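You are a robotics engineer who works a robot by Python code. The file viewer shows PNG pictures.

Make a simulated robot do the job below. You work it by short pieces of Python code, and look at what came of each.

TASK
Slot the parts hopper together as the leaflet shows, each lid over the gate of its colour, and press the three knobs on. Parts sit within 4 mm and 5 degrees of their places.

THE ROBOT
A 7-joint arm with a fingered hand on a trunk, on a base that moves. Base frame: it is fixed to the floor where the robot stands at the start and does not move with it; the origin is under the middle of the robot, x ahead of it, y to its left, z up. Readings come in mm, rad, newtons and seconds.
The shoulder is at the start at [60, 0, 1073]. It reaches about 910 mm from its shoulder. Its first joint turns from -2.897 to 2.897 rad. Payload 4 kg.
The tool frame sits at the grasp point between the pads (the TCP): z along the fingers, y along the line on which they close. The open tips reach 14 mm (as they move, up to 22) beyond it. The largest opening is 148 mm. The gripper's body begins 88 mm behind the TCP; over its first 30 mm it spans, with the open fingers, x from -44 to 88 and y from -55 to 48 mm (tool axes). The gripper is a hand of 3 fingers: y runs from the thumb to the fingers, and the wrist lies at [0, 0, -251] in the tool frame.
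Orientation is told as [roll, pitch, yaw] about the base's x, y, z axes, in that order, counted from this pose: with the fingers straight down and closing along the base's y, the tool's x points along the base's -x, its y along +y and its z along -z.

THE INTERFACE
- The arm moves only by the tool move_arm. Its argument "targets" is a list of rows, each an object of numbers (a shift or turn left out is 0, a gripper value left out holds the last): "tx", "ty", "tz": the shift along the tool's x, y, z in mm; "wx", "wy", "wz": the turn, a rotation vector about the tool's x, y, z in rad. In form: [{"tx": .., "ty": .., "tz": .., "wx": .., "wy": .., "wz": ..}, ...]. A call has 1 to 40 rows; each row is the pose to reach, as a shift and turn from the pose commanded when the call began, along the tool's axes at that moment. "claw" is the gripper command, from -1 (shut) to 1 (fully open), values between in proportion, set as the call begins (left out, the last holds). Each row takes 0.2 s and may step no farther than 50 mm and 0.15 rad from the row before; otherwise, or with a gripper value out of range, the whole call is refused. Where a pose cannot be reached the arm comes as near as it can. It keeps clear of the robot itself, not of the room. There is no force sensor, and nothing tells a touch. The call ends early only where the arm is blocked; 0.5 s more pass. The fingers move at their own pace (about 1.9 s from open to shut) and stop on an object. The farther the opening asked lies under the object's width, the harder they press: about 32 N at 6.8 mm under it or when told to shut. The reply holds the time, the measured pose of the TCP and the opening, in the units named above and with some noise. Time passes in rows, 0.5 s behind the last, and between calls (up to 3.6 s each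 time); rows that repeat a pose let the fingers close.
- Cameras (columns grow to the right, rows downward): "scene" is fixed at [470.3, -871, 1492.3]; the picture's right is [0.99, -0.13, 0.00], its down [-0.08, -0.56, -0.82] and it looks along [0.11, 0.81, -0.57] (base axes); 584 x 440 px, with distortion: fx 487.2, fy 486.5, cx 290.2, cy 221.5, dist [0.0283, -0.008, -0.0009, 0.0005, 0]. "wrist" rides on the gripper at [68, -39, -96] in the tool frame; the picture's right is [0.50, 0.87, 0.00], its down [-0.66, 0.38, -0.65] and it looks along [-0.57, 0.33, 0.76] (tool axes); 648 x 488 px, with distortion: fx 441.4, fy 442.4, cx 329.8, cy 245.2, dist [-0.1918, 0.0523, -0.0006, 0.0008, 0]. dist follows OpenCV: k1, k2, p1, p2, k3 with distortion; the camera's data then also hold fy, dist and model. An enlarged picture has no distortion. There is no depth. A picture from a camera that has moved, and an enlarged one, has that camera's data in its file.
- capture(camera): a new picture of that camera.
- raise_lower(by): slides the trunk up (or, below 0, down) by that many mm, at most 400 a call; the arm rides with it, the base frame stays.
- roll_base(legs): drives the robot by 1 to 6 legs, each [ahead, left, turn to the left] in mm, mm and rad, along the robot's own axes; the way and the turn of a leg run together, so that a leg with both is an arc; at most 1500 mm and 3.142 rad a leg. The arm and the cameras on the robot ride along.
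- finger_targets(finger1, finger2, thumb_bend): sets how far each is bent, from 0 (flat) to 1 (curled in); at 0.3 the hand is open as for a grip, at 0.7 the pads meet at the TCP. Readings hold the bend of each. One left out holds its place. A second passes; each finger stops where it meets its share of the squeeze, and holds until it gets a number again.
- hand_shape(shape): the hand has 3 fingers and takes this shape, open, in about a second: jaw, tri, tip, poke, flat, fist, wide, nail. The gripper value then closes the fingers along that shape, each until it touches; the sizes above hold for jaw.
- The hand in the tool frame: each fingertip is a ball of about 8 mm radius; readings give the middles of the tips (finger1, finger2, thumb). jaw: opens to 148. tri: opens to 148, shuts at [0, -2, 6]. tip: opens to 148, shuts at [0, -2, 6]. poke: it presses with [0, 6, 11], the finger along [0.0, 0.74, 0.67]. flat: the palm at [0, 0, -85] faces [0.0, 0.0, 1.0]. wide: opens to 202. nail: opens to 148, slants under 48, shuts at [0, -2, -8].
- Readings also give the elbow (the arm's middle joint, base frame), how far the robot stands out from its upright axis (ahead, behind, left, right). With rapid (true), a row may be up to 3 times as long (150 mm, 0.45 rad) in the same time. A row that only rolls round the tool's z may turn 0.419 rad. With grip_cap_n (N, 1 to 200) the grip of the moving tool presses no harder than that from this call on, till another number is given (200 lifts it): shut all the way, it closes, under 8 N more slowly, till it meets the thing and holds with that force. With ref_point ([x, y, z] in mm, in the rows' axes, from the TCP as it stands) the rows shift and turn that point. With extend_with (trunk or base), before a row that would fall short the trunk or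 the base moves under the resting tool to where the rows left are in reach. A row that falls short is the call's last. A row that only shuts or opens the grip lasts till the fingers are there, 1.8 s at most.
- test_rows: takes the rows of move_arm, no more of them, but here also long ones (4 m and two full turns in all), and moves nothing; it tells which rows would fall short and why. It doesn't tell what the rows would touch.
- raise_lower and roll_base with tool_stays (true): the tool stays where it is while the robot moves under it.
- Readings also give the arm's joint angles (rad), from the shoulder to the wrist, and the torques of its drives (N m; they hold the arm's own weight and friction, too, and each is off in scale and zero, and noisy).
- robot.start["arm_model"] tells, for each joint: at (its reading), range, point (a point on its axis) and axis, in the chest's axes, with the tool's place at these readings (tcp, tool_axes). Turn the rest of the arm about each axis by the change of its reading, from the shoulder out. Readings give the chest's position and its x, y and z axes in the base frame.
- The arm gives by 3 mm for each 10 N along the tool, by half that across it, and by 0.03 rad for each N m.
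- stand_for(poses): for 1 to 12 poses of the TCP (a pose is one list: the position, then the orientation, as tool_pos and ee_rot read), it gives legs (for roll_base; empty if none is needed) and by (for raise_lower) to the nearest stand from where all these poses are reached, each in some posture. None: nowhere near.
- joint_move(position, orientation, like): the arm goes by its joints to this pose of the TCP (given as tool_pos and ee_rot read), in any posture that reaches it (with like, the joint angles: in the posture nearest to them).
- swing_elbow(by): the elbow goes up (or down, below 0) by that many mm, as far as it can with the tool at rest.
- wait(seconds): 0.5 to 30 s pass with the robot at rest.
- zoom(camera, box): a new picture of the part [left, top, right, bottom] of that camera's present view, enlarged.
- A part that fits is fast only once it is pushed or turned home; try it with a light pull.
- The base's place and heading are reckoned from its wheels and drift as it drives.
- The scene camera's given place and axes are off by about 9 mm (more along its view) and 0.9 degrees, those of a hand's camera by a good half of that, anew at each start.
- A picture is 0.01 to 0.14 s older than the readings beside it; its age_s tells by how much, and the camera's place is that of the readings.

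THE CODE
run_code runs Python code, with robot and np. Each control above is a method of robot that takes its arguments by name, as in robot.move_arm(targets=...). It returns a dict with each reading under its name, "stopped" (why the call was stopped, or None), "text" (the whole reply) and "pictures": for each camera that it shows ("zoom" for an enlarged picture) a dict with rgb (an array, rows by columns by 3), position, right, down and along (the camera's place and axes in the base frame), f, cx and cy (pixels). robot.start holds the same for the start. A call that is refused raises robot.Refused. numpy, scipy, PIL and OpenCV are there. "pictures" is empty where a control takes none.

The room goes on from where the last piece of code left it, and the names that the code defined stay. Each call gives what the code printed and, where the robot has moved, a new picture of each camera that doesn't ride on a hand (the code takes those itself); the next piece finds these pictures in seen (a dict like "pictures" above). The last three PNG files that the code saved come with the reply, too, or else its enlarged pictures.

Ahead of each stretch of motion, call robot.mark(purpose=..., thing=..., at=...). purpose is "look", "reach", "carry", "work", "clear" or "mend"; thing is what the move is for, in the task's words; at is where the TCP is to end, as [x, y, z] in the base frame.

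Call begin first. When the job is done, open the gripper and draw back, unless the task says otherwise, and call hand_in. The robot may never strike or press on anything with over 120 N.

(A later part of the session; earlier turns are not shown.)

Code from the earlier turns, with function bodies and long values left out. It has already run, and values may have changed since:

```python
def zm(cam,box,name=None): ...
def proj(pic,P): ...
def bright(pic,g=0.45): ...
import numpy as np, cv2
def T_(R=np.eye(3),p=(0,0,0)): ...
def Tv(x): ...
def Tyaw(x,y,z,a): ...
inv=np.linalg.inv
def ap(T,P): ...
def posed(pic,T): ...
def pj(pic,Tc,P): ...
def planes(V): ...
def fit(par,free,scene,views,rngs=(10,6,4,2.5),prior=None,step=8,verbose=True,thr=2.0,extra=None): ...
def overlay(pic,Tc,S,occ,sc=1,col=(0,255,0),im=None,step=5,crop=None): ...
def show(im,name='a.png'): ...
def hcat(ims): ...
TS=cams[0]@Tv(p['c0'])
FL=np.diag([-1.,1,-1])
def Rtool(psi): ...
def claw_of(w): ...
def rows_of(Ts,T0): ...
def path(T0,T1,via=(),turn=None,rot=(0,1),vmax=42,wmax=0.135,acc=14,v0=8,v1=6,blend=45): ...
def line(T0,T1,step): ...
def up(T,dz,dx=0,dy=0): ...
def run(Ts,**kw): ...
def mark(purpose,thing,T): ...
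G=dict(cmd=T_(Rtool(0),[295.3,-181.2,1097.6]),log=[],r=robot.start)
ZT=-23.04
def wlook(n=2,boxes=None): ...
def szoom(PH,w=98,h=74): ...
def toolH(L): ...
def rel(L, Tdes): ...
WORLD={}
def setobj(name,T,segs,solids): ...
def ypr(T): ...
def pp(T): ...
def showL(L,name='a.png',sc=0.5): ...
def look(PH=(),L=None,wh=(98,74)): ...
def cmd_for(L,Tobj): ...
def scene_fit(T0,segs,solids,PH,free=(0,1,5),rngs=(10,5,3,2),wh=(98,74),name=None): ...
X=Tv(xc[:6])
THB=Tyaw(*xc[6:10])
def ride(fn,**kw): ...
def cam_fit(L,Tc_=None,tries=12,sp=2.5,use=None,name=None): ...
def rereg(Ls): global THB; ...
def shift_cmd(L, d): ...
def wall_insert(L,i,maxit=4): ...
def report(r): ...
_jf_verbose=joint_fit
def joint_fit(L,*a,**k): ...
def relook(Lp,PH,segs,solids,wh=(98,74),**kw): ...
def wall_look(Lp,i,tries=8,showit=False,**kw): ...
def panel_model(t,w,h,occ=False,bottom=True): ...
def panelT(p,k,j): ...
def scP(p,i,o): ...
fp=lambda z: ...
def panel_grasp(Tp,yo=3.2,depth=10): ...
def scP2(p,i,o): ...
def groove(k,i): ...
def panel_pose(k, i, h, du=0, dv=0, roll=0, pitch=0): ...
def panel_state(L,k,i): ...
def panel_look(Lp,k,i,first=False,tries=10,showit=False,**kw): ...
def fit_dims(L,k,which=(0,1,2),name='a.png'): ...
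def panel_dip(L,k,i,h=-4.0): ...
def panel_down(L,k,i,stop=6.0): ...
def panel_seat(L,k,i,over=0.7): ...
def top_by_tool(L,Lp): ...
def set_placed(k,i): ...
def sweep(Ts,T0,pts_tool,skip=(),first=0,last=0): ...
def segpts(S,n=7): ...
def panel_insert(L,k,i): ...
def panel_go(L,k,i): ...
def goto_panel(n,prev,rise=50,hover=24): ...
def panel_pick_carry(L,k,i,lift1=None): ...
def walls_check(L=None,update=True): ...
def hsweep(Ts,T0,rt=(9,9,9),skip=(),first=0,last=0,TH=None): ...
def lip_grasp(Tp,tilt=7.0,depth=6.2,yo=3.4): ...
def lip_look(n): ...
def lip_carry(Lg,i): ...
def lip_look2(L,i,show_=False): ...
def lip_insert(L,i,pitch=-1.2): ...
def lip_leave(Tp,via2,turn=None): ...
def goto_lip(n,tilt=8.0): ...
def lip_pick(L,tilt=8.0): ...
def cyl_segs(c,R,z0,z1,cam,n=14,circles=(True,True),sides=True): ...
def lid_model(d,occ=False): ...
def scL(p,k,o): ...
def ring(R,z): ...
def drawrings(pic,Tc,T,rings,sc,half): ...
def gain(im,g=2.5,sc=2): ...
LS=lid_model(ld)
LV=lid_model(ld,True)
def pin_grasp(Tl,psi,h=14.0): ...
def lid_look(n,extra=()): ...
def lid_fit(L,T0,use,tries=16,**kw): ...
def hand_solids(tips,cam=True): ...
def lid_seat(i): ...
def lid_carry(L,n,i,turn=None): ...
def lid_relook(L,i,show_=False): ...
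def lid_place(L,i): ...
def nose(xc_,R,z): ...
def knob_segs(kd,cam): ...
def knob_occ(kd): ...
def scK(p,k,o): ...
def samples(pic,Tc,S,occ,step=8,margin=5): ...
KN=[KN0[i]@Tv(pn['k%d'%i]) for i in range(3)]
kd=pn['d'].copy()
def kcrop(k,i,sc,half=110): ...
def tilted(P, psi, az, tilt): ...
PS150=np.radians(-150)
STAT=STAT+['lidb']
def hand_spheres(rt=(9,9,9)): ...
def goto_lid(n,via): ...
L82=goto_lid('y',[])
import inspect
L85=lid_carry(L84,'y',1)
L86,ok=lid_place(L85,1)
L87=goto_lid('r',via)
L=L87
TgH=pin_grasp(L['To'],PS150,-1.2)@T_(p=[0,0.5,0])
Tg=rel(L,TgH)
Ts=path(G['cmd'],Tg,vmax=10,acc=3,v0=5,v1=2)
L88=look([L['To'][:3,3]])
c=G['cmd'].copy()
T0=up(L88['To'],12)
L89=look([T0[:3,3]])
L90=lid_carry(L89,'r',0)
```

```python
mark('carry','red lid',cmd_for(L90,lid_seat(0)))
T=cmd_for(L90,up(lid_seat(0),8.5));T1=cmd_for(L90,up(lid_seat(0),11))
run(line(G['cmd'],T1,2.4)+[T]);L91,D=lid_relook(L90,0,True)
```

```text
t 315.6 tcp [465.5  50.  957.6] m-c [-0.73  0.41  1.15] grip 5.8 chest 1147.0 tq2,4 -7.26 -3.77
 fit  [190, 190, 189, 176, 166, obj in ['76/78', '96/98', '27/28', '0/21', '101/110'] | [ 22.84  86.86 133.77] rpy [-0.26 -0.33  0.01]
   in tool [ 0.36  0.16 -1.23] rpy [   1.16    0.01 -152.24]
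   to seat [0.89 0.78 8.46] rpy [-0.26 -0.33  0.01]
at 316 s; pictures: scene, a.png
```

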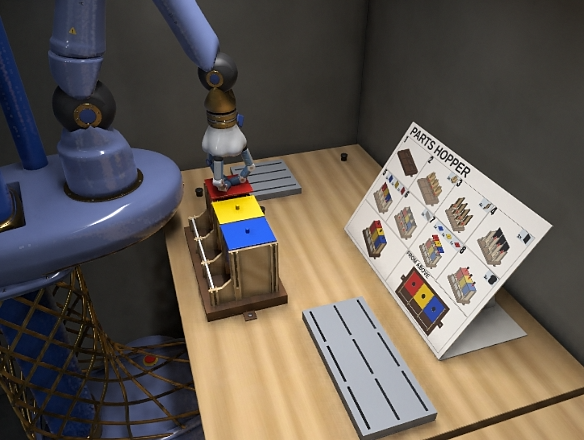

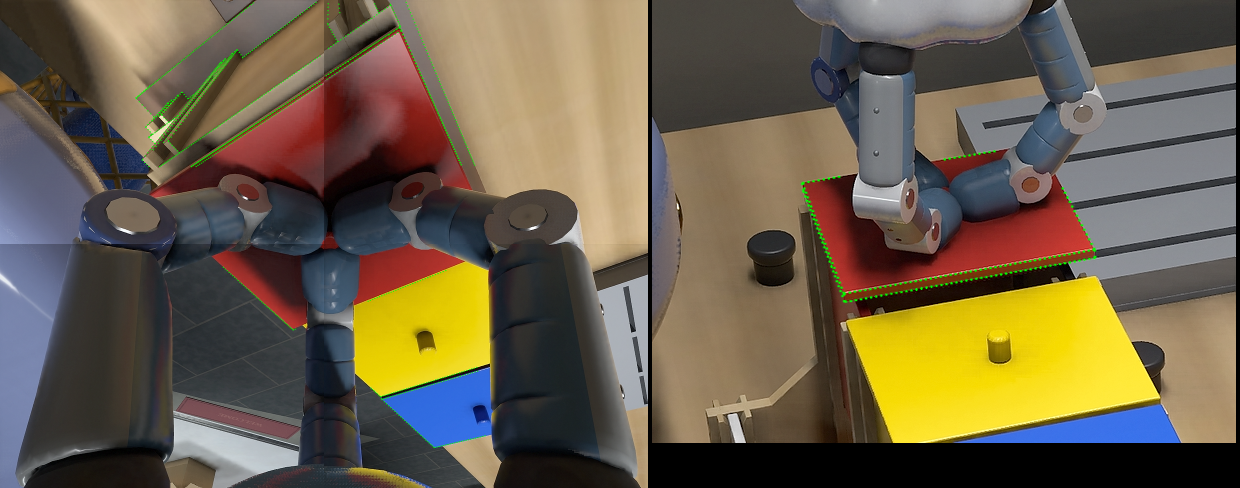

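```python
L=L91
T=shift_cmd(L,[-.9*D[0,3],-.9*D[1,3]-.1,3.2-D[2,3]]);T1=up(T,3.4)
run(line(G['cmd'],T1,1.5)+line(T1,T,1.7));L,D=lid_relook(L,0)
if D[2,3]>4.6 or max(abs(ypr(D)[:2]))>1.5: print('NOT IN');showL(L)
else:
    T=shift_cmd(L,[0,0,-0.7-D[2,3]]);run(line(G['cmd'],T,1.6));L,D=lid_relook(L,0,True)
L92=L
```

```text
t 316.8 tcp [463.9  48.3 952.2] m-c [-1.7  -0.35  1.01] grip 5.1 chest 1147.0 tq2,4 -7.15 -3.9
 fit  [184, 165, 165, 165, 164, obj in ['75/81', '96/98', '26/26', '21/21', '103/113'] | [ 21.75  86.12 128.08] rpy [ 1.34 -0.83 -0.62]
   in tool [ 0.58 -0.45 -0.75] rpy [  -0.36   -0.47 -151.6 ]
   to seat [-0.21  0.04  2.77] rpy [ 1.34 -0.83 -0.62]
t 317.7 tcp [465.3  48.6 949.2] m-c [-0.3  -0.05  1.48] grip 5.1 chest 1147.0 tq2,4 -6.13 -3.27
 fit  [148, 146, 140, 139, 127, obj in ['78/79', '67/67', '27/27', '0/22', '70/79'] | [ 21.64  85.8  125.83] rpy [ 0.11  0.07 -0.69]
   in tool [ 0.22 -0.   -0.95] rpy [   0.9     0.42 -151.54]
   to seat [-0.31 -0.28  0.52] rpy [ 0.11  0.07 -0.69]
at 318 s; pictures: scene, a.png
```

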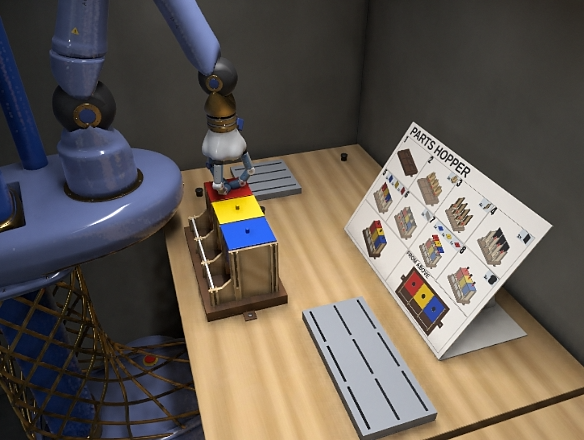

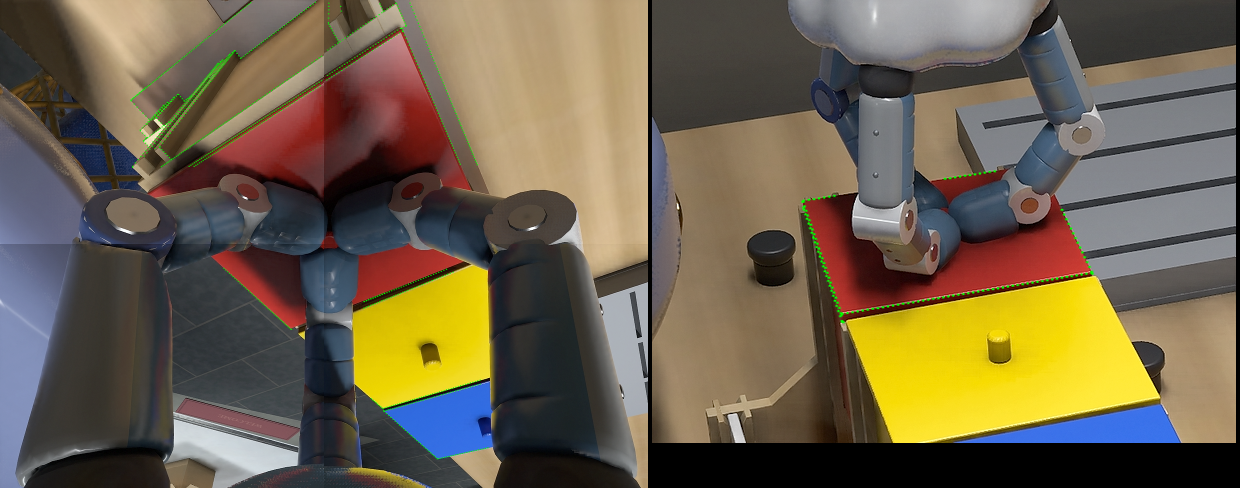

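```python
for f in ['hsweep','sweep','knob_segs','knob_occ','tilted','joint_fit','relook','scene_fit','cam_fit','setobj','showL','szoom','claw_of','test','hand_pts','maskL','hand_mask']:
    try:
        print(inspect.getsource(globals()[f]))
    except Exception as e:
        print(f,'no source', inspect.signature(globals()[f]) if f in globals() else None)
print(kd,[pp(k) for k in KN],list(WORLD),STAT,ZT,G['margin'])
```

```text
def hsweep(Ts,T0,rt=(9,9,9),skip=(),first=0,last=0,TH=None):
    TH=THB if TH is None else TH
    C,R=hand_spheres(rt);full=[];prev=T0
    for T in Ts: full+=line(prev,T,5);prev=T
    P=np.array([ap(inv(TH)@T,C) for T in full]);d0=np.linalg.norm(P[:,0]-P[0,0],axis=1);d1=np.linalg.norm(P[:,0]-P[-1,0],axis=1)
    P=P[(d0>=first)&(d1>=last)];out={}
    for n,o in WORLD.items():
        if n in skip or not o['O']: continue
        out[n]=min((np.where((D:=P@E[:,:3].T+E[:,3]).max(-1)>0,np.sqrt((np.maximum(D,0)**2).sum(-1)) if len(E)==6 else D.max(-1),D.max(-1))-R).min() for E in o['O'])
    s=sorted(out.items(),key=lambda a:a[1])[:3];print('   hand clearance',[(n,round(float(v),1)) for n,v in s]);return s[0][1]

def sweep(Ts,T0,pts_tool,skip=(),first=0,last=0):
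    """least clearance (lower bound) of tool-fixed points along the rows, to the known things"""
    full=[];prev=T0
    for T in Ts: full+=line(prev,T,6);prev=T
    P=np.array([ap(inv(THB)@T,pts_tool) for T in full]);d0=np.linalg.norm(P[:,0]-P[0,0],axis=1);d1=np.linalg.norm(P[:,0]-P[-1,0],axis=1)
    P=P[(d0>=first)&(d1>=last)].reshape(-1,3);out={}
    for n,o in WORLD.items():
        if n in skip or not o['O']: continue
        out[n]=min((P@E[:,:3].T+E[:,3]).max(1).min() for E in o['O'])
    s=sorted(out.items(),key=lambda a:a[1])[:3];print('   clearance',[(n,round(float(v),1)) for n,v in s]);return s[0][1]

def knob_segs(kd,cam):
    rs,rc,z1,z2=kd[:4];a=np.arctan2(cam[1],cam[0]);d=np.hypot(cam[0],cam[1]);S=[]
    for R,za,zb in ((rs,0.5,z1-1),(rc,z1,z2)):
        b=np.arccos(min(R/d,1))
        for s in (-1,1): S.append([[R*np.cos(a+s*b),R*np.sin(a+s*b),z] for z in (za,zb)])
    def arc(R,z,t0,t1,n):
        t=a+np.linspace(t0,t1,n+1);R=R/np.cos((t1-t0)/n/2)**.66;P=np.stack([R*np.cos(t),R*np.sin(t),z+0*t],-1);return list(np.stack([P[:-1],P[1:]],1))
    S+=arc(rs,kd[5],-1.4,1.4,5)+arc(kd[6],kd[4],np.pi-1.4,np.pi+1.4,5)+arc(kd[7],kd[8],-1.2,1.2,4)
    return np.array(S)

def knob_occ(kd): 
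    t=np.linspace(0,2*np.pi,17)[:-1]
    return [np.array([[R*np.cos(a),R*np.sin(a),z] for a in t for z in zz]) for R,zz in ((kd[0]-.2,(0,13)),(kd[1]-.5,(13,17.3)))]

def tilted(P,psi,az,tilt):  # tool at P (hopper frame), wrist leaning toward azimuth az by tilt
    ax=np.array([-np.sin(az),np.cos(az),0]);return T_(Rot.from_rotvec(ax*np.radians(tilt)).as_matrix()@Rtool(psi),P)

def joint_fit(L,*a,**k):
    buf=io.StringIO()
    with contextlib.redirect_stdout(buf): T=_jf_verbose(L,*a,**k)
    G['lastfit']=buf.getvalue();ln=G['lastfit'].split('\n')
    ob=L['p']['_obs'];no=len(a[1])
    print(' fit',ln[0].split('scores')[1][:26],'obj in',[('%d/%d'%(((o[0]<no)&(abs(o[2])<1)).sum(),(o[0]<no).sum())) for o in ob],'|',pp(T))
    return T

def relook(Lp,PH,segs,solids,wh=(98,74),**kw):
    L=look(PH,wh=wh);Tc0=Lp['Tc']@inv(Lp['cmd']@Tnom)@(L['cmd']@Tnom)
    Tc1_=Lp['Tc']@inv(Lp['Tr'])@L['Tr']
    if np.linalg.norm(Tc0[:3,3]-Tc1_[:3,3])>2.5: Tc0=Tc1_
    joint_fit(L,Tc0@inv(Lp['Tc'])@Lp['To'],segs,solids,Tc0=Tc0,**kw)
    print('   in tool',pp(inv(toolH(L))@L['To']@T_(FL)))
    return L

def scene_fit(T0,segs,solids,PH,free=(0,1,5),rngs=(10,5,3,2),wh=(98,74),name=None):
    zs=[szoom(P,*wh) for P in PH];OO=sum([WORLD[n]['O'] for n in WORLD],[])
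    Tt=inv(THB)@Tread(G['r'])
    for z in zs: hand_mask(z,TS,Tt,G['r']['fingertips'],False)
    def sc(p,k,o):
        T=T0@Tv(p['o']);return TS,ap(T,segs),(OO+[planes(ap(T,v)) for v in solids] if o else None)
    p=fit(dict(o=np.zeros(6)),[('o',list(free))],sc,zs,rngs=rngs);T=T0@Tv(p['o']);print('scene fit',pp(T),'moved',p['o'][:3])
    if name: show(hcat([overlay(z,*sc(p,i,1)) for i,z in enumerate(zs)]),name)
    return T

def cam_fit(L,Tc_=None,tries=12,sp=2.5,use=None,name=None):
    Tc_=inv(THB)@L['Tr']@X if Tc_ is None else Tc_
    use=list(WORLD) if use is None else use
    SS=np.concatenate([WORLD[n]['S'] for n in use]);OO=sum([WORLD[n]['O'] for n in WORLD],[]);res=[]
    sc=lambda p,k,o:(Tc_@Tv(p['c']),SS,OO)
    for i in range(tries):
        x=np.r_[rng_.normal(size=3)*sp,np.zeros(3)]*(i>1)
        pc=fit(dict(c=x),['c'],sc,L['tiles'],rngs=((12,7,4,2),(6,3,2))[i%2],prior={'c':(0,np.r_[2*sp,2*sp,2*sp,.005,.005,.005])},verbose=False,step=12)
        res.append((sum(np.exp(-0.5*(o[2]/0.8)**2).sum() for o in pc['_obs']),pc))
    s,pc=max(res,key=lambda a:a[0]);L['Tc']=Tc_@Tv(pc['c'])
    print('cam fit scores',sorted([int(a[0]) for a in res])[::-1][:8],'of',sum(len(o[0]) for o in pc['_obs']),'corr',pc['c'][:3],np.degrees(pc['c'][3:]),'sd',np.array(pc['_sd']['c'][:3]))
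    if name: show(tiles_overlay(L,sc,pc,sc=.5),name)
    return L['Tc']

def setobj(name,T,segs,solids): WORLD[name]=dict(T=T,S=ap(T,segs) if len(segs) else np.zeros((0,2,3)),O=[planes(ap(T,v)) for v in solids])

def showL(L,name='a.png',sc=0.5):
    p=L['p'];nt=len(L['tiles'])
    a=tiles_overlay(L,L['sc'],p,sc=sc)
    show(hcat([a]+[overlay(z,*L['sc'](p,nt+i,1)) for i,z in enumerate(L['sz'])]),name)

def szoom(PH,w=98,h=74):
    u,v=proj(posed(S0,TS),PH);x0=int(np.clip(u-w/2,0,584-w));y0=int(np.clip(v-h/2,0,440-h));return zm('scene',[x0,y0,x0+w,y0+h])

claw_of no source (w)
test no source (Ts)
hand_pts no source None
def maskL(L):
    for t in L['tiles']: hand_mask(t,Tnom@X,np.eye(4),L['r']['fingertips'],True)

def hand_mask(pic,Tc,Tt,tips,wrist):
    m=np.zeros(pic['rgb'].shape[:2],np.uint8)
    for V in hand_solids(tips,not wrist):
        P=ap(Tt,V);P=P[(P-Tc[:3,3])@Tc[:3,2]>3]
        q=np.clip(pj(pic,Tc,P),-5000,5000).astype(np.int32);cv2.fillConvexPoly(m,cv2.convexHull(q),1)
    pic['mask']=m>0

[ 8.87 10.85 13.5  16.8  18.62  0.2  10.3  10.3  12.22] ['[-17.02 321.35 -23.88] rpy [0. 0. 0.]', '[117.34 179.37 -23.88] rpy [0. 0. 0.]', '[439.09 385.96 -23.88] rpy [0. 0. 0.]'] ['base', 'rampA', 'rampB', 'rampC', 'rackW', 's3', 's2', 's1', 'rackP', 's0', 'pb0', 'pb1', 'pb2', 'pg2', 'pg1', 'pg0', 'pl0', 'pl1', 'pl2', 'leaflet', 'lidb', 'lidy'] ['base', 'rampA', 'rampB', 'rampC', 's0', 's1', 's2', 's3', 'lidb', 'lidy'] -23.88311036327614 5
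at 318 s; pictures: none, as the robot has not moved
```

```python
print('scene cam H',TS[:3,3], 'az from lid',np.degrees(np.arctan2(*(TS[:2,3]-[22,0])[::-1])),'el',np.degrees(np.arctan2(TS[2,3]-125,np.linalg.norm(TS[:2,3]-[22,0]))))
print(G['r']['text'][:1500])
for ps in (-90,-120,-150,-180,-210):
    R=Rtool(np.radians(ps));az=lambda v:round(float(np.degrees(np.arctan2(*(R@np.array(v,float))[:2][::-1]))))
    print(ps,'cam az',az([68,-39,0]),'f1',az([71,41,0]),'f2',az([-71,41,0]),'th',az([0,-82,0]))
    out=[]
    for nm,P in [('k0',KN[0][:3,3]+[0,0,21]),('k1',KN[1][:3,3]+[0,0,21])]+[('L%d'%i,lid_seat(i)[:3,3]+[0,0,21]) for i in range(3)]:
        Tg=THB@T_(R,P);c=G['cmd']
        Ts=[up(c,60),up(Tg,max(60,c[2,3]+60-Tg[2,3])),Tg]
        tx=robot.test_rows(targets=rows_of(Ts,c))['text'];out.append((nm,'ok' if tx.startswith('every') else tx[:110]))
    print('  ',out)
```

```text
scene cam H [-138.29 -832.29  683.92] az from lid -100.90129254862678 el 33.40203158977816
clock: 317.7
tool_pos: [465.3, 48.6, 949.2]
ee_rot: [-0.011, 0.013, -2.472]
grip_width: 5.1
shape: nail
bend: [0.74, 0.74, 0.62]
fingertips: [[8.8, 4.8, -8.6], [-8.2, 3.3, -8.2], [0.0, -10.0, -9.5]]
joint angles: [0.075, 0.159, -0.354, 2.548, 0.168, 0.449, 0.679]
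joint torques: [0.76, -6.13, -0.39, -3.27, 0.11, -0.14, 0.01]
elbow: [293.6, 75.1, 1474.4]
joints allow a turn about the tool's z of: [3.316, -5.061]
trunk travel left (down, up): [-583.0, 7.0]
robot x, y, heading: [154.9, 42.2, 0.352]
stands out: [375.0, 350.0, 322.0, 286.0]
chest position: [150.2, 39.0, 1147.0]
chest axes: [[0.9381, 0.3465, 0.0], [-0.3465, 0.9381, -0.0001], [-0.0001, 0.0001, 1.0]]
-90 cam az 120 f1 60 f2 -60 th -180
   [('k0', 'ok'), ('k1', 'ok'), ('L0', 'ok'), ('L1', 'ok'), ('L2', 'ok')]
-120 cam az 90 f1 30 f2 -90 th 150
   [('k0', 'ok'), ('k1', 'ok'), ('L0', 'ok'), ('L1', 'ok'), ('L2', 'ok')]
-150 cam az 60 f1 0 f2 -120 th 120
   [('k0', 'ok'), ('k1', 'ok'), ('L0', 'ok'), ('L1', 'ok'), ('L2', 'ok')]
-180 cam az 30 f1 -30 f2 -150 th 90
   [('k0', 'ok'), ('k1', 'ok'), ('L0', 'ok'), ('L1', 'ok'), ('L2', 'ok')]
-210 cam az 0 f1 -60 f2 -180 th 60
   [('k0', 'ok'), ('k1', 'ok'), ('L0', 'ok'), ('L1', 'ok'), ('L2', 'ok')]
at 318 s; pictures: scene
```

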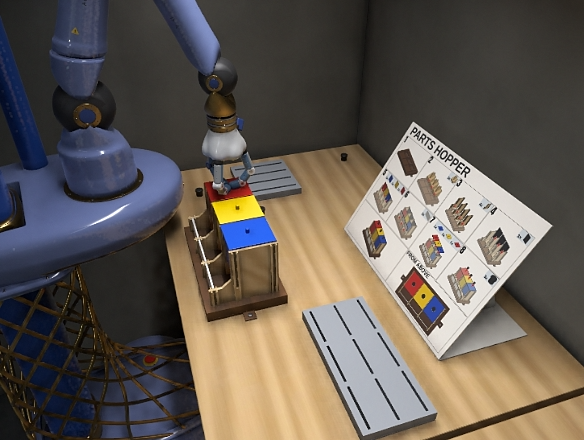

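```python
rereg([L82,L85,L86,L87,L90,L91,L92])
setobj('lidr',L92['To'],LS,LV)
if 'lidr' not in STAT: STAT.append('lidr')
PSK=np.radians(-190)
def knob_grasp(Tk,psi=PSK,h=21.0): return T_(Rtool(psi),ap(Tk,[0,0,h]))
Tg=THB@knob_grasp(KN[1]);Tp=up(Tg,27);Tsh=up(Tg,182)
c=G['cmd'][:3,3]
c0=up(G['cmd'],0.8)
Ts=path(c0,Tsh,via=[[c[0],c[1],c[2]+50]],rot=(.2,1),v0=6,v1=8,blend=30)
print(len(Ts),robot.test_rows(targets=rows_of(Ts,G['cmd']))['text'][:200])
hsweep(Ts,c0,rt=(17.5,)*3,first=30)
sh=G['r']['shape'];G['r']['shape']='jaw'
hsweep([Tsh,up(Tsh,-1)],Tsh,rt=(82,)*3)
for z,r_ in ((165,75),(145,62),(115,50),(80,38),(50,28),(27,27),(0,27)):
    print(z,r_,end=' ');hsweep([up(Tg,z)],up(Tg,z+1),rt=(r_,)*3)
G['r']['shape']=sh
print(ap(inv(THB),Tsh[:3,3]))
```

```text
THB [460.03 -40.07 823.46] 10.75
8 every row is in reach
fingertips at the last pose, as now bent (base frame): [[550.0, 153.0, 1012.0], [533.0, 154.0, 1012.0], [541.0, 168.0, 1012.0]]
   hand clearance [('lidr', 23.7), ('s1', 36.0), ('lidy', 36.3)]
   hand clearance [('s0', 41.0), ('lidr', 43.0), ('pb0', 50.6)]
165 75    hand clearance [('s0', 25.0), ('lidr', 31.2), ('pb0', 37.1)]
145 62    hand clearance [('s0', 11.6), ('lidr', 23.6), ('pb0', 26.8)]
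115 50    hand clearance [('s0', 13.7), ('lidr', 26.2), ('pb0', 28.5)]
80 38    hand clearance [('s0', 13.3), ('lidr', 24.4), ('pb0', 25.4)]
50 28    hand clearance [('s0', 13.2), ('lidr', 26.2), ('pb0', 27.3)]
27 27    hand clearance [('s0', 13.1), ('base', 19.4), ('lidr', 24.7)]
0 27    hand clearance [('base', 10.8), ('s0', 13.0), ('lidr', 23.1)]
[117.34 179.37 179.12]
at 318 s; pictures: scene
```

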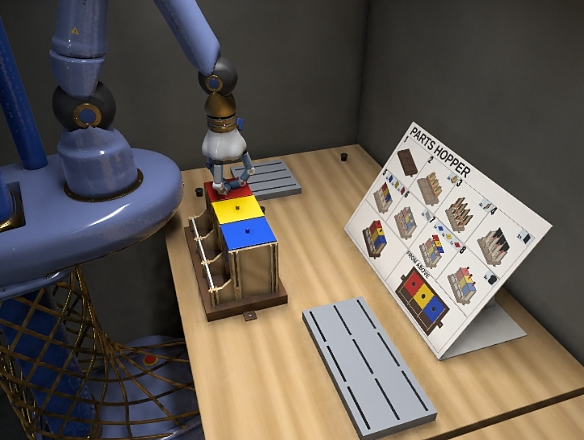

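```python
PSK=np.radians(-197)
def knob_grasp(Tk,psi=None,h=21.0): return T_(Rtool(PSK if psi is None else psi),ap(Tk,[0,0,h]))
Tg=THB@knob_grasp(KN[1]);Tp=up(Tg,27);Tsh=THB@knob_grasp(up(KN[1],175,18,18))
mark('clear','red lid',up(G['cmd'],45))
run([up(G['cmd'],0.8)],claw=claw_of(18))
c=G['cmd'][:3,3]
Ts=path(G['cmd'],Tsh,via=[[c[0],c[1],c[2]+48]],rot=(.2,1),v0=6,v1=8,blend=30)
assert hsweep(Ts,G['cmd'],rt=(17.5,)*3,first=30)>10
mark('reach','knob',Tg)
run(Ts)
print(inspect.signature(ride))
r=robot.hand_shape(shape='jaw');G['r']=r;print(r['text'][:400])
L93=look([lid_seat(0)[:3,3],KN[1][:3,3]]);cam_fit(L93,tries=10,sp=1.5,name='a.png')
show(hcat([z['rgb'] for z in L93['sz']]),'b.png')
```

```text
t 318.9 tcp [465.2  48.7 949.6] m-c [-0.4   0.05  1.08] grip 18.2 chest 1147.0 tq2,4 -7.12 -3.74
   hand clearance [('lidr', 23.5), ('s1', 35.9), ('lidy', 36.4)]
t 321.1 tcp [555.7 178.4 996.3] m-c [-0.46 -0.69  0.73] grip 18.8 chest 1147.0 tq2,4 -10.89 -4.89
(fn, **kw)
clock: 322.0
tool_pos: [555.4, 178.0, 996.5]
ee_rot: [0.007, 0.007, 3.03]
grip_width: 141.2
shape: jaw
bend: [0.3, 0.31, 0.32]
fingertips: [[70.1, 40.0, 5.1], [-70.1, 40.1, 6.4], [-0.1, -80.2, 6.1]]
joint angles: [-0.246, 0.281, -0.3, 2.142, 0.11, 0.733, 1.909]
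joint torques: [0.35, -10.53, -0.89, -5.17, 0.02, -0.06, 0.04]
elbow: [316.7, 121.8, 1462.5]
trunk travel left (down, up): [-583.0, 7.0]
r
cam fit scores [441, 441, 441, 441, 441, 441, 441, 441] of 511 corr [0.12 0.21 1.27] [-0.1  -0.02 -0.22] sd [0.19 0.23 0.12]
at 322 s; pictures: scene, a.png, b.png
```

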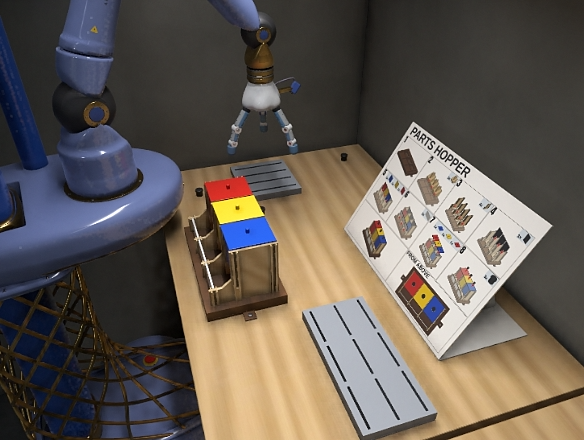

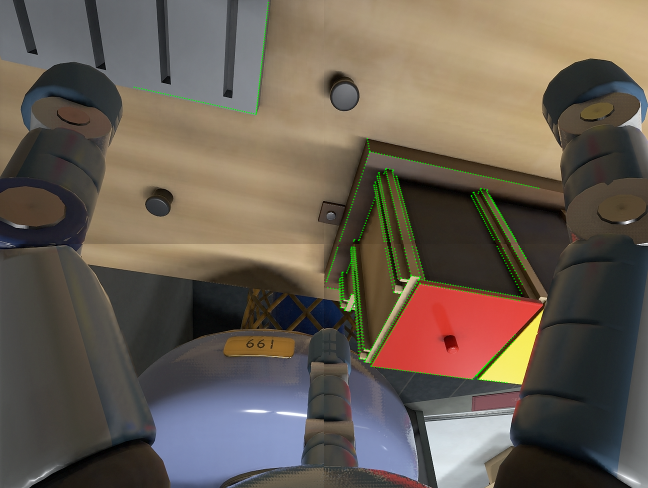

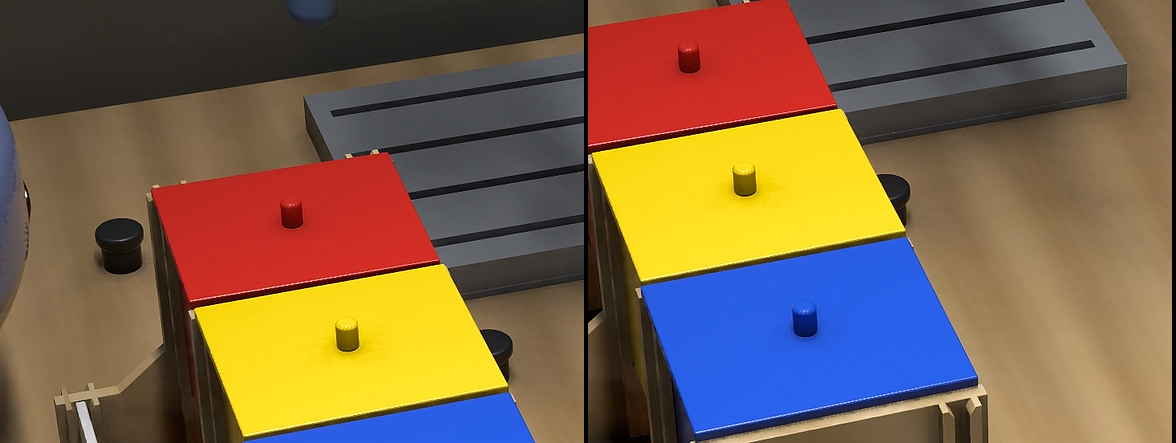

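```python
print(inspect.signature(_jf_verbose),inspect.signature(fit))
Tc=L93['Tc']
def knob_fit(L,T0,free=(0,1),extra=(),rngs=(5,3,2),name=None,prior=None,zs=None):
    """knob pose in the hopper frame from the wrist tiles (camera pose L['Tc']) and the scene zooms"""
    pics=list(L['tiles'])+list(extra)+list(L['sz'] if zs is None else zs);nw=len(L['tiles'])+len(extra)
    OO=sum([WORLD[n]['O'] for n in WORLD],[])
    def sc(p,k,o):
        T=T0@Tv(p['o']);C=L['Tc'] if k<nw else TS
        return C,ap(T,knob_segs(kd,ap(inv(T),C[:3,3]))),(OO+[planes(ap(T,v)) for v in knob_occ(kd)] if o else None)
    G['margin']=2
    try:
        p=fit(dict(o=np.zeros(6)),[('o',list(free))],sc,pics,rngs=rngs,**({'prior':prior} if prior else {}))
        T=T0@Tv(p['o']);print('knob',pp(T),'moved',p['o'][:3],'sd',np.round(p['_sd']['o'],2) if '_sd' in p else '')
        if name:
            ims=[]
            for k,z in enumerate(pics):
                C=L['Tc'] if k<nw else TS;q=pj(z,C,ap(T,np.array([[0,0,9.]])))[0];h,w=z['rgb'].shape[:2]
                if 0<q[0]<w and 0<q[1]<h:
                    s=int(z['f']*22/np.linalg.norm(T[:3,3]-C[:3,3]));im=np.asarray(overlay(z,*sc(p,k,1)));im=np.pad(im,((s,s),(s,s),(0,0)))
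                    ims.append(cv2.resize(im[int(q[1]):int(q[1])+2*s,int(q[0]):int(q[0])+2*s],(360,360),interpolation=cv2.INTER_CUBIC))
            show(hcat(ims),name)
    finally: G['margin']=5
    return T
def wzoom(L,PH,w=108,h=81):
    u,v=proj(posed(L['pic'],L['Tc']),PH) if 'pic' in L else (None,None)
    return u,v
print(L93.keys(),L93['tiles'][0].keys())
K1=knob_fit(L93,KN[1],name='a.png')
K0=knob_fit(L93,KN[0],name='b.png')
```

```text
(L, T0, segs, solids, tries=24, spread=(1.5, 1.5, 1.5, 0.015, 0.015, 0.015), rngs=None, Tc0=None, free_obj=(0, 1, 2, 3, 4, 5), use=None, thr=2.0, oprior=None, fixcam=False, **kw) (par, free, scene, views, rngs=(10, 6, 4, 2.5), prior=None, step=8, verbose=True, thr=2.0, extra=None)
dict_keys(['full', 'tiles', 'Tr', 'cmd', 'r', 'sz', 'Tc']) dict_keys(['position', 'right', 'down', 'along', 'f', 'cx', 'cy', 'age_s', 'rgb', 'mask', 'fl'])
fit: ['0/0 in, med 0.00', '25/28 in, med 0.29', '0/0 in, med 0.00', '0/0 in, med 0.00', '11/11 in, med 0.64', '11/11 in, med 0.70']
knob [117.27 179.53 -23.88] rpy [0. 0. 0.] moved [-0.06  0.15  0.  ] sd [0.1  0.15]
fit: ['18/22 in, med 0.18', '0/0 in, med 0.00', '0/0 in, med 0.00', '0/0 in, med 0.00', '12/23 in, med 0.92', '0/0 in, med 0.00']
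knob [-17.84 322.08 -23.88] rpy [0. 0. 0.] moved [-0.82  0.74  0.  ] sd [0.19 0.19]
at 322 s; pictures: a.png, b.png
```

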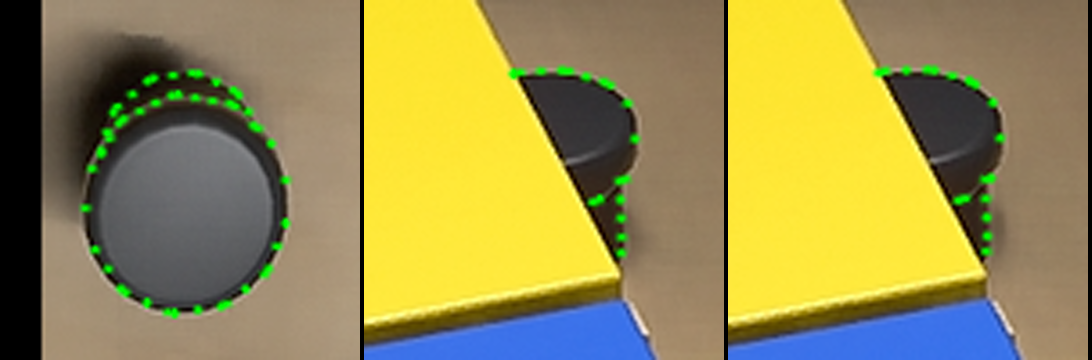

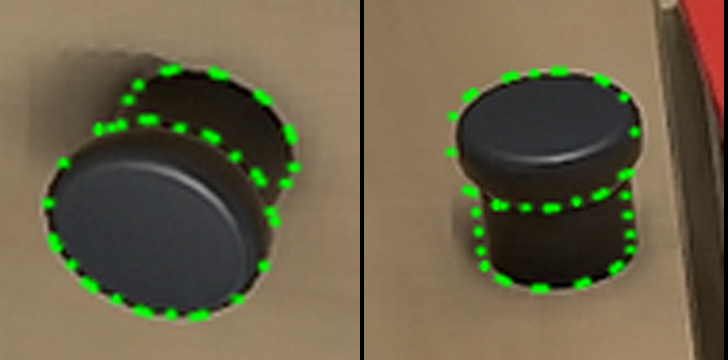

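```python
KN[1]=K1;KN[0]=Tyaw(-17.5,321.8,ZT,0)
def pin_segs(cam,R=3.85,h=10.7):
    a=np.arctan2(cam[1],cam[0]);d=np.hypot(cam[0],cam[1]);b=np.arccos(min(R/d,1));S=[]
    for s in (-1,1): S.append([[R*np.cos(a+s*b),R*np.sin(a+s*b),z] for z in (0.5,h-1.5)])
    def arc(R,z,t0,t1,n):
        t=a+np.linspace(t0,t1,n+1);R=R/np.cos((t1-t0)/n/2)**.66;P=np.stack([R*np.cos(t),R*np.sin(t),z+0*t],-1);return list(np.stack([P[:-1],P[1:]],1))
    return np.array(S+arc(R,0,-1.3,1.3,3)+arc(R-.6,h-.2,np.pi-1.2,np.pi+1.2,3))
LT={}
for n in 'ryb':
    o=WORLD.pop('lid'+n)
    T=scene_fit(o['T'],LS,LV,[o['T'][:3,3]],free=(0,1,5),rngs=(3,2))
    WORLD['lid'+n]=o;LT[n]=T;print(n,'was',pp(o['T']))
ims=[]
for n in 'ryb':
    T=LT[n];z=szoom(ap(T,[0,0,5]))
    sc=lambda p,k,o:(TS,ap(T@Tv(p['o']),pin_segs(ap(inv(T),TS[:3,3]))),None)
    G['margin']=1
    p=fit(dict(o=np.zeros(6)),[('o',[0,1])],sc,[z],rngs=(3,2),step=3);G['margin']=5
    print(n,'pin off centre',p['o'][:2],p['_sd']['o'])
    im=np.asarray(overlay(z,*sc(p,0,1)));h,w=im.shape[:2];ims.append(cv2.resize(im[h//2-30:h//2+30,w//2-30:w//2+30],(360,360),interpolation=cv2.INTER_CUBIC))
show(hcat(ims),'a.png')
```

```text
fit: ['90/102 in, med 0.10']
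scene fit [ 21.67  85.9  125.83] rpy [ 0.11  0.07 -0.61] moved [0.02 0.1  0.  ]
r was [ 21.64  85.8  125.83] rpy [ 0.11  0.07 -0.69]
fit: ['101/113 in, med 0.24']
scene fit [ 22.29  -0.24 125.61] rpy [0.11 0.05 0.62] moved [ 0.03 -0.01  0.  ]
y was [ 22.26  -0.23 125.61] rpy [0.11 0.05 0.57]
fit: ['144/160 in, med 0.09']
scene fit [ 21.98 -86.2  125.63] rpy [ 0.11 -0.03  0.06] moved [0.   0.02 0.  ]
b was [ 21.98 -86.22 125.63] rpy [ 0.11 -0.03  0.05]
Traceback (most recent call last):
  File "code131", line 18, in <module>
    p=fit(dict(o=np.zeros(6)),[('o',[0,1])],sc,[z],rngs=(3,2),step=3);G['margin']=5
  File "code111", line 24, in samples
    def samples(pic,Tc,S,occ,step=8,margin=5): return _samples(pic,Tc,S,occ,step,min(margin,G.get('margin',5)))
                                                      ~~~~~~~~^^^^^^^^^^^^^^^^^^^^^^^^^^^^^^^^^^^^^^^^^^^^^^^^^
TypeError: 'NoneType' object is not iterable
at 322 s; pictures: 1151_zoom.png, 1152_zoom.png, 1153_zoom.png
```

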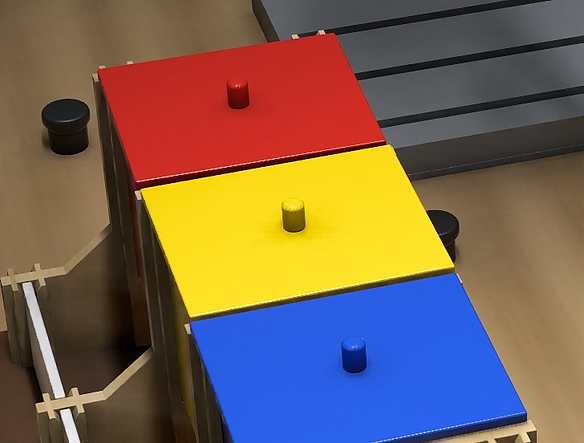

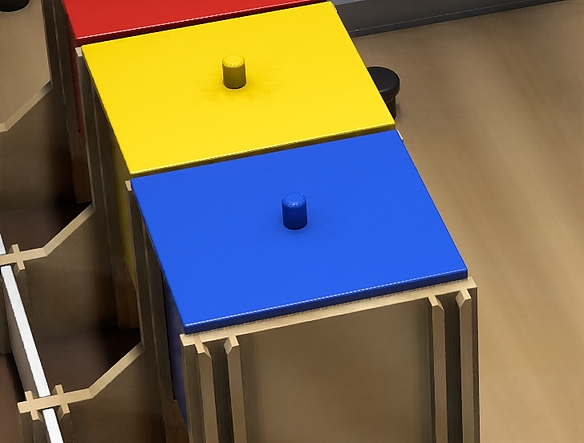

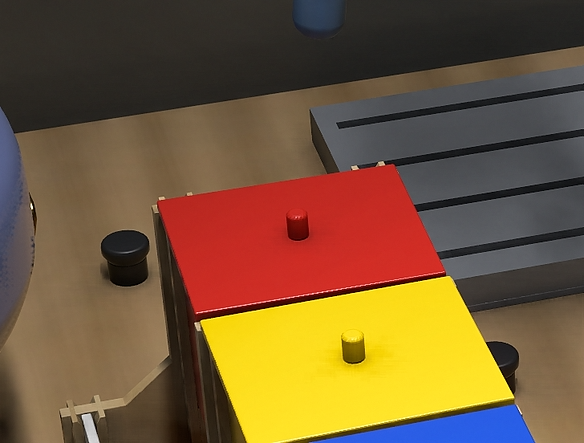

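```python
G['margin']=5
ims=[]
for n in 'ryb':
    T=LT[n];setobj('lid'+n,T,LS,LV);z=szoom(ap(T,[0,0,5]))
    sc=lambda p,k,o:(TS,ap(T@Tv(p['o']),pin_segs(ap(inv(T),TS[:3,3]))),[])
    G['margin']=1
    try:
        p=fit(dict(o=np.zeros(6)),[('o',[0,1])],sc,[z],rngs=(3,2),step=3)
        print(n,'pin off centre',p['o'][:2],p['_sd']['o'])
        im=np.asarray(overlay(z,*sc(p,0,1)));h,w=im.shape[:2];ims.append(cv2.resize(im[h//2-30:h//2+30,w//2-30:w//2+30],(360,360),interpolation=cv2.INTER_CUBIC))
    finally: G['margin']=5
show(hcat(ims),'a.png')
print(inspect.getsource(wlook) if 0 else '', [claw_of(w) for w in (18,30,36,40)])
```

```text
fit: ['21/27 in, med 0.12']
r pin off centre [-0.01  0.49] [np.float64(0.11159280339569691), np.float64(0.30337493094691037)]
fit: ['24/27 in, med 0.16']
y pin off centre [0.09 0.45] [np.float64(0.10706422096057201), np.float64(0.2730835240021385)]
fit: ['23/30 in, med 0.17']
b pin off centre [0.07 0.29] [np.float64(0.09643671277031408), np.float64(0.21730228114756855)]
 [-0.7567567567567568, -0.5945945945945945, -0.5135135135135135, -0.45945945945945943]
at 322 s; pictures: a.png
```

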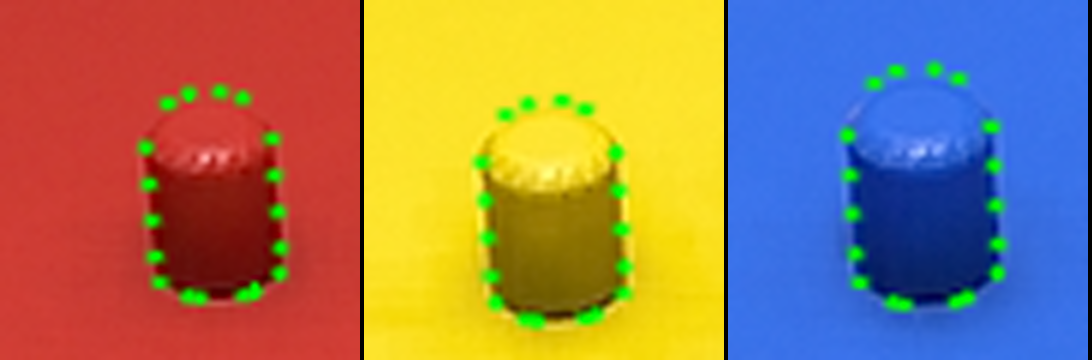

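```python
L=L93
Tg=rel(L,knob_grasp(KN[1]));Tp=up(Tg,9);c=G['cmd'][:3,3]
Ts=path(G['cmd'],Tp,via=[[c[0]-4,c[1]-6,c[2]-75],Tp[:3,3]+[0,0,35]],vmax=26,acc=6,v0=6,v1=3,blend=30)
print(len(Ts),[round(float(T[2,3]-Tg[2,3])) for T in Ts],robot.test_rows(targets=rows_of(Ts,G['cmd']))['text'][:100])
for k,T in enumerate(Ts):
    r_=max(26,80-(k*.2)*39);print(k,round(r_),end='');hsweep([T],up(T,1),rt=(r_,)*3)
```

```text
10 [167, 153, 134, 111, 86, 63, 42, 25, 15, 9] every row is in reach
fingertips at the last pose, as now bent (base frame): [[608.0, 110.0, 824.0],
0 80   hand clearance [('s0', 32.3), ('lidr', 51.6), ('pb0', 55.5)]
1 72   hand clearance [('s0', 33.1), ('lidr', 46.4), ('pb0', 49.7)]
2 64   hand clearance [('s0', 33.3), ('lidr', 43.7), ('pb0', 46.1)]
3 57   hand clearance [('s0', 31.4), ('lidr', 44.0), ('pb0', 46.8)]
4 49   hand clearance [('s0', 28.9), ('lidr', 39.1), ('pb0', 41.2)]
5 41   hand clearance [('s0', 25.3), ('lidr', 36.9), ('pb0', 37.6)]
6 33   hand clearance [('s0', 18.2), ('lidr', 27.9), ('base', 32.1)]
7 26   hand clearance [('s0', 17.0), ('base', 22.9), ('lidr', 29.1)]
8 26   hand clearance [('s0', 15.5), ('base', 18.6), ('lidr', 24.8)]
9 26   hand clearance [('s0', 15.5), ('base', 17.7), ('lidr', 24.1)]
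at 322 s; pictures: scene
```

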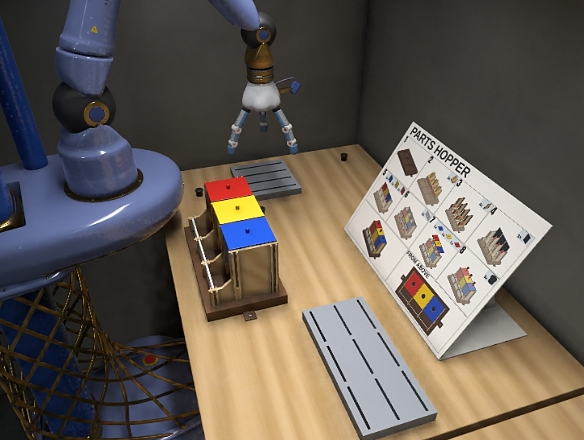

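```python
mark('reach','knob',Tg)
run(Ts,claw=claw_of(36),grip_cap_n=200)
L94=look([KN[1][:3,3]]);cam_fit(L94,tries=10,sp=1.5,name='a.png')
K=knob_fit(L94,KN[1],name='b.png',zs=[])
print('in tool',pp(inv(toolH(L94))@K@T_(FL)),L94['r']['fingertips'])
```

```text
t 324.6 tcp [541.7 158.7 830.6] m-c [-0.1  -1.47  1.18] grip 34.8 chest 1147.0 tq2,4 -14.0 -2.27
cam fit scores [319, 315, 314, 312, 281, 249, 205, 170] of 350 corr [0.4  0.16 0.18] [ 0.26 -0.09 -0.08] sd [0.31 0.52 0.19]
fit: ['14/19 in, med 0.47', '15/22 in, med 0.56', '0/0 in, med 0.00', '0/0 in, med 0.00']
knob [117.17 179.6  -23.88] rpy [0. 0. 0.] moved [-0.1   0.07  0.  ] sd [0.09 0.08]
in tool [-0.55  0.58 30.37] rpy [  0.15   0.28 162.6 ] [[16.5, 9.8, 4.1], [-18.1, 10.2, 3.5], [-0.4, -22.9, 4.2]]
at 325 s; pictures: scene, a.png, b.png
```

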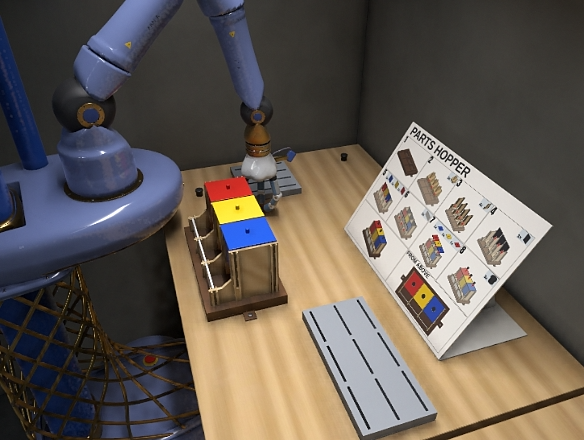

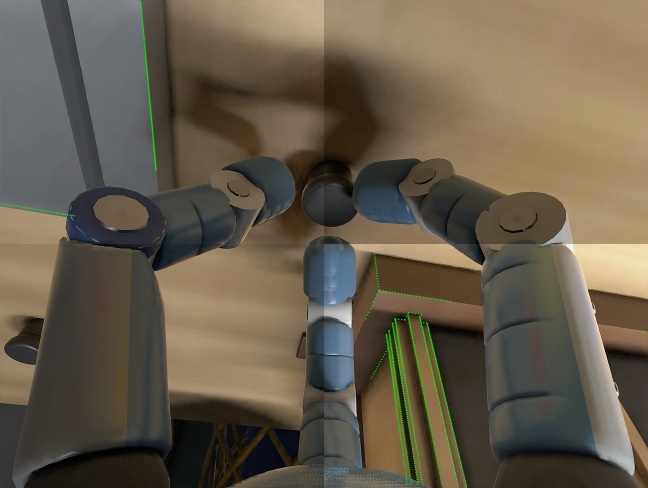

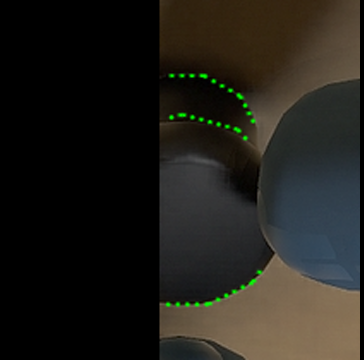

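```python
L=L94
Tg=shift_cmd(L,(knob_grasp(K,h=19.8)@T_(p=[0,1.3,0]))[:3,3]-toolH(L)[:3,3]);print(pp(inv(G['cmd'])@Tg))
T1=up(Tg,9)
mark('reach','knob',Tg)
run([T1]+line(T1,Tg,3.2),claw=claw_of(44))
L95=look([]);cam_fit(L95,tries=10,sp=1.0)
K=knob_fit(L95,KN[1],zs=[])
print('in tool',pp(inv(toolH(L95))@K@T_(FL)),L95['r']['fingertips'])
z=zm('wrist',[250,150,412,272]);show(bright(z['rgb']) if 0 else z['rgb'],'a.png')
```

```text
[-0.38  1.81 10.57] rpy [0. 0. 0.]
t 325.7 tcp [541.9 156.7 819.4] m-c [ 0.73 -1.77  0.55] grip 44.3 chest 1147.0 tq2,4 -14.29 -2.37
cam fit scores [318, 318, 212, 184, 184, 159, 158, 157] of 344 corr [1.71 0.23 0.89] [ 0.17 -0.08 -0.18] sd [0.31 0.48 0.2 ]
fit: ['15/23 in, med 0.85', '17/25 in, med 0.29', '0/0 in, med 0.00', '0/0 in, med 0.00']
knob [117.08 179.44 -23.88] rpy [0. 0. 0.] moved [-0.19 -0.09  0.  ] sd [0.08 0.07]
in tool [-0.46 -1.46 19.23] rpy [  0.19   0.32 162.54] [[26.8, 14.6, 6.1], [-26.1, 15.3, 5.3], [0.1, -30.1, 6.4]]
at 326 s; pictures: scene, a.png
```

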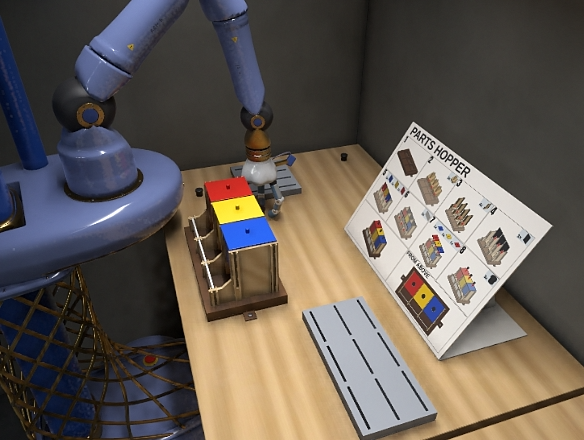

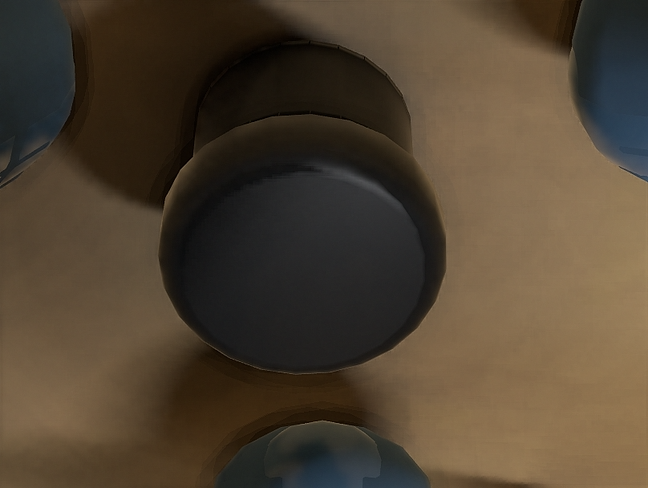

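```python
Z95=z
def knob_segs2(k,cam):
    rs,rc,zb,zt,ro,rob=k;a=np.arctan2(cam[1],cam[0]);d=np.hypot(cam[0],cam[1]);S=[]
    b=np.arccos(min(rs/d,1))
    for s in (-1,1): S.append([[rs*np.cos(a+s*b),rs*np.sin(a+s*b),z] for z in (0.5,zb)])
    t=a+np.linspace(-b+.05,b-.05,9);P=np.stack([rs*np.cos(t),rs*np.sin(t),0*t],-1);S+=list(np.stack([P[:-1],P[1:]],1))
    bc=np.arccos(min(rc/d,1));ends=[]
    for t,zc,r_ in ((a+np.linspace(-bc,bc,11),zb+rob,rob),(a+np.linspace(bc,2*np.pi-bc,13),zt-ro,ro)):
        e=np.stack([np.cos(t),np.sin(t),0*t],-1);C=e*(rc-r_)+[0,0,zc];P=C+e*r_
        for _ in range(2):
            v=cam-P;ph=np.arctan2(-(v*e).sum(1),v[:,2]);P=C+r_*(e*np.cos(ph)[:,None]+np.outer(np.sin(ph),[0,0,1]))
        S+=list(np.stack([P[:-1],P[1:]],1));ends.append((P[0],P[-1]))
    S+=[[ends[0][1],ends[1][0]],[ends[0][0],ends[1][1]]]
    return np.array(S)
def knob_occ2(k):
    t=np.linspace(0,2*np.pi,25)[:-1];ring=lambda R,z:[[R*np.cos(a),R*np.sin(a),z] for a in t]
    return [np.array(ring(k[0]-.3,.3)+ring(k[0]-.3,k[2]+1)),np.array(ring(k[1]-k[5]-.2,k[2]+.2)+ring(k[1]-.3,k[2]+k[5])+ring(k[1]-.3,k[3]-k[4])+ring(k[1]-k[4]-.2,k[3]-.2))]
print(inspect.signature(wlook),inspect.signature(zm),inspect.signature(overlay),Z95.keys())
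zs0=szoom(ap(KN[0],[0,0,9]));zs2=szoom(ap(KN[2],[0,0,9]))
k0=np.array([8.87,10.85,12.1,18.8,1.8,1.8]);Tcw=L95['Tc']
def sc(p,k,o):
    T=[K@Tv(p['a']),KN[0]@Tv(p['b']),KN[2]@Tv(p['c'])][k];C=Tcw if k==0 else TS
    return C,ap(T,knob_segs2(p['k'],ap(inv(T),C[:3,3]))),[planes(ap(T,v)) for v in knob_occ2(p['k'])] if o else []
G['margin']=1
try:
    p=fit(dict(a=np.zeros(6),b=np.zeros(6),c=np.zeros(6),k=k0.copy()),[('a',[0,1]),('b',[0,1]),('c',[0,1]),'k'],sc,[Z95,zs0,zs2],rngs=(12,8,4,3),step=5,prior={'k':(k0,np.array([.3,.3,.5,.5,.6,.6]))})
    print(p['k'],p['_sd']['k'],p['a'][:2],p['b'][:2],p['c'][:2])
    cr=lambda im:cv2.resize(np.asarray(im)[161:281,232:352],(488,488),interpolation=cv2.INTER_CUBIC)
    show(hcat([overlay(Z95,*sc(p,0,1)),cr(overlay(zs0,*sc(p,1,1))),cr(overlay(zs2,*sc(p,2,1)))]),'a.png')
finally: G['margin']=5
```

```text
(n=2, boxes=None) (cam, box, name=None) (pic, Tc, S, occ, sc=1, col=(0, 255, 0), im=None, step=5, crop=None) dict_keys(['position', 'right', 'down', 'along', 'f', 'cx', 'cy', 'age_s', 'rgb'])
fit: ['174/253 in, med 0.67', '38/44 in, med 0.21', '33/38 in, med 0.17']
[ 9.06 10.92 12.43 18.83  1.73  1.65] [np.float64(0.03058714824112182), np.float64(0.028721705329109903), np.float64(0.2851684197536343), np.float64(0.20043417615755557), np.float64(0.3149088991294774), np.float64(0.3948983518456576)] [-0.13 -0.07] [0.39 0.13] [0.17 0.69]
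at 326 s; pictures: a.png
```

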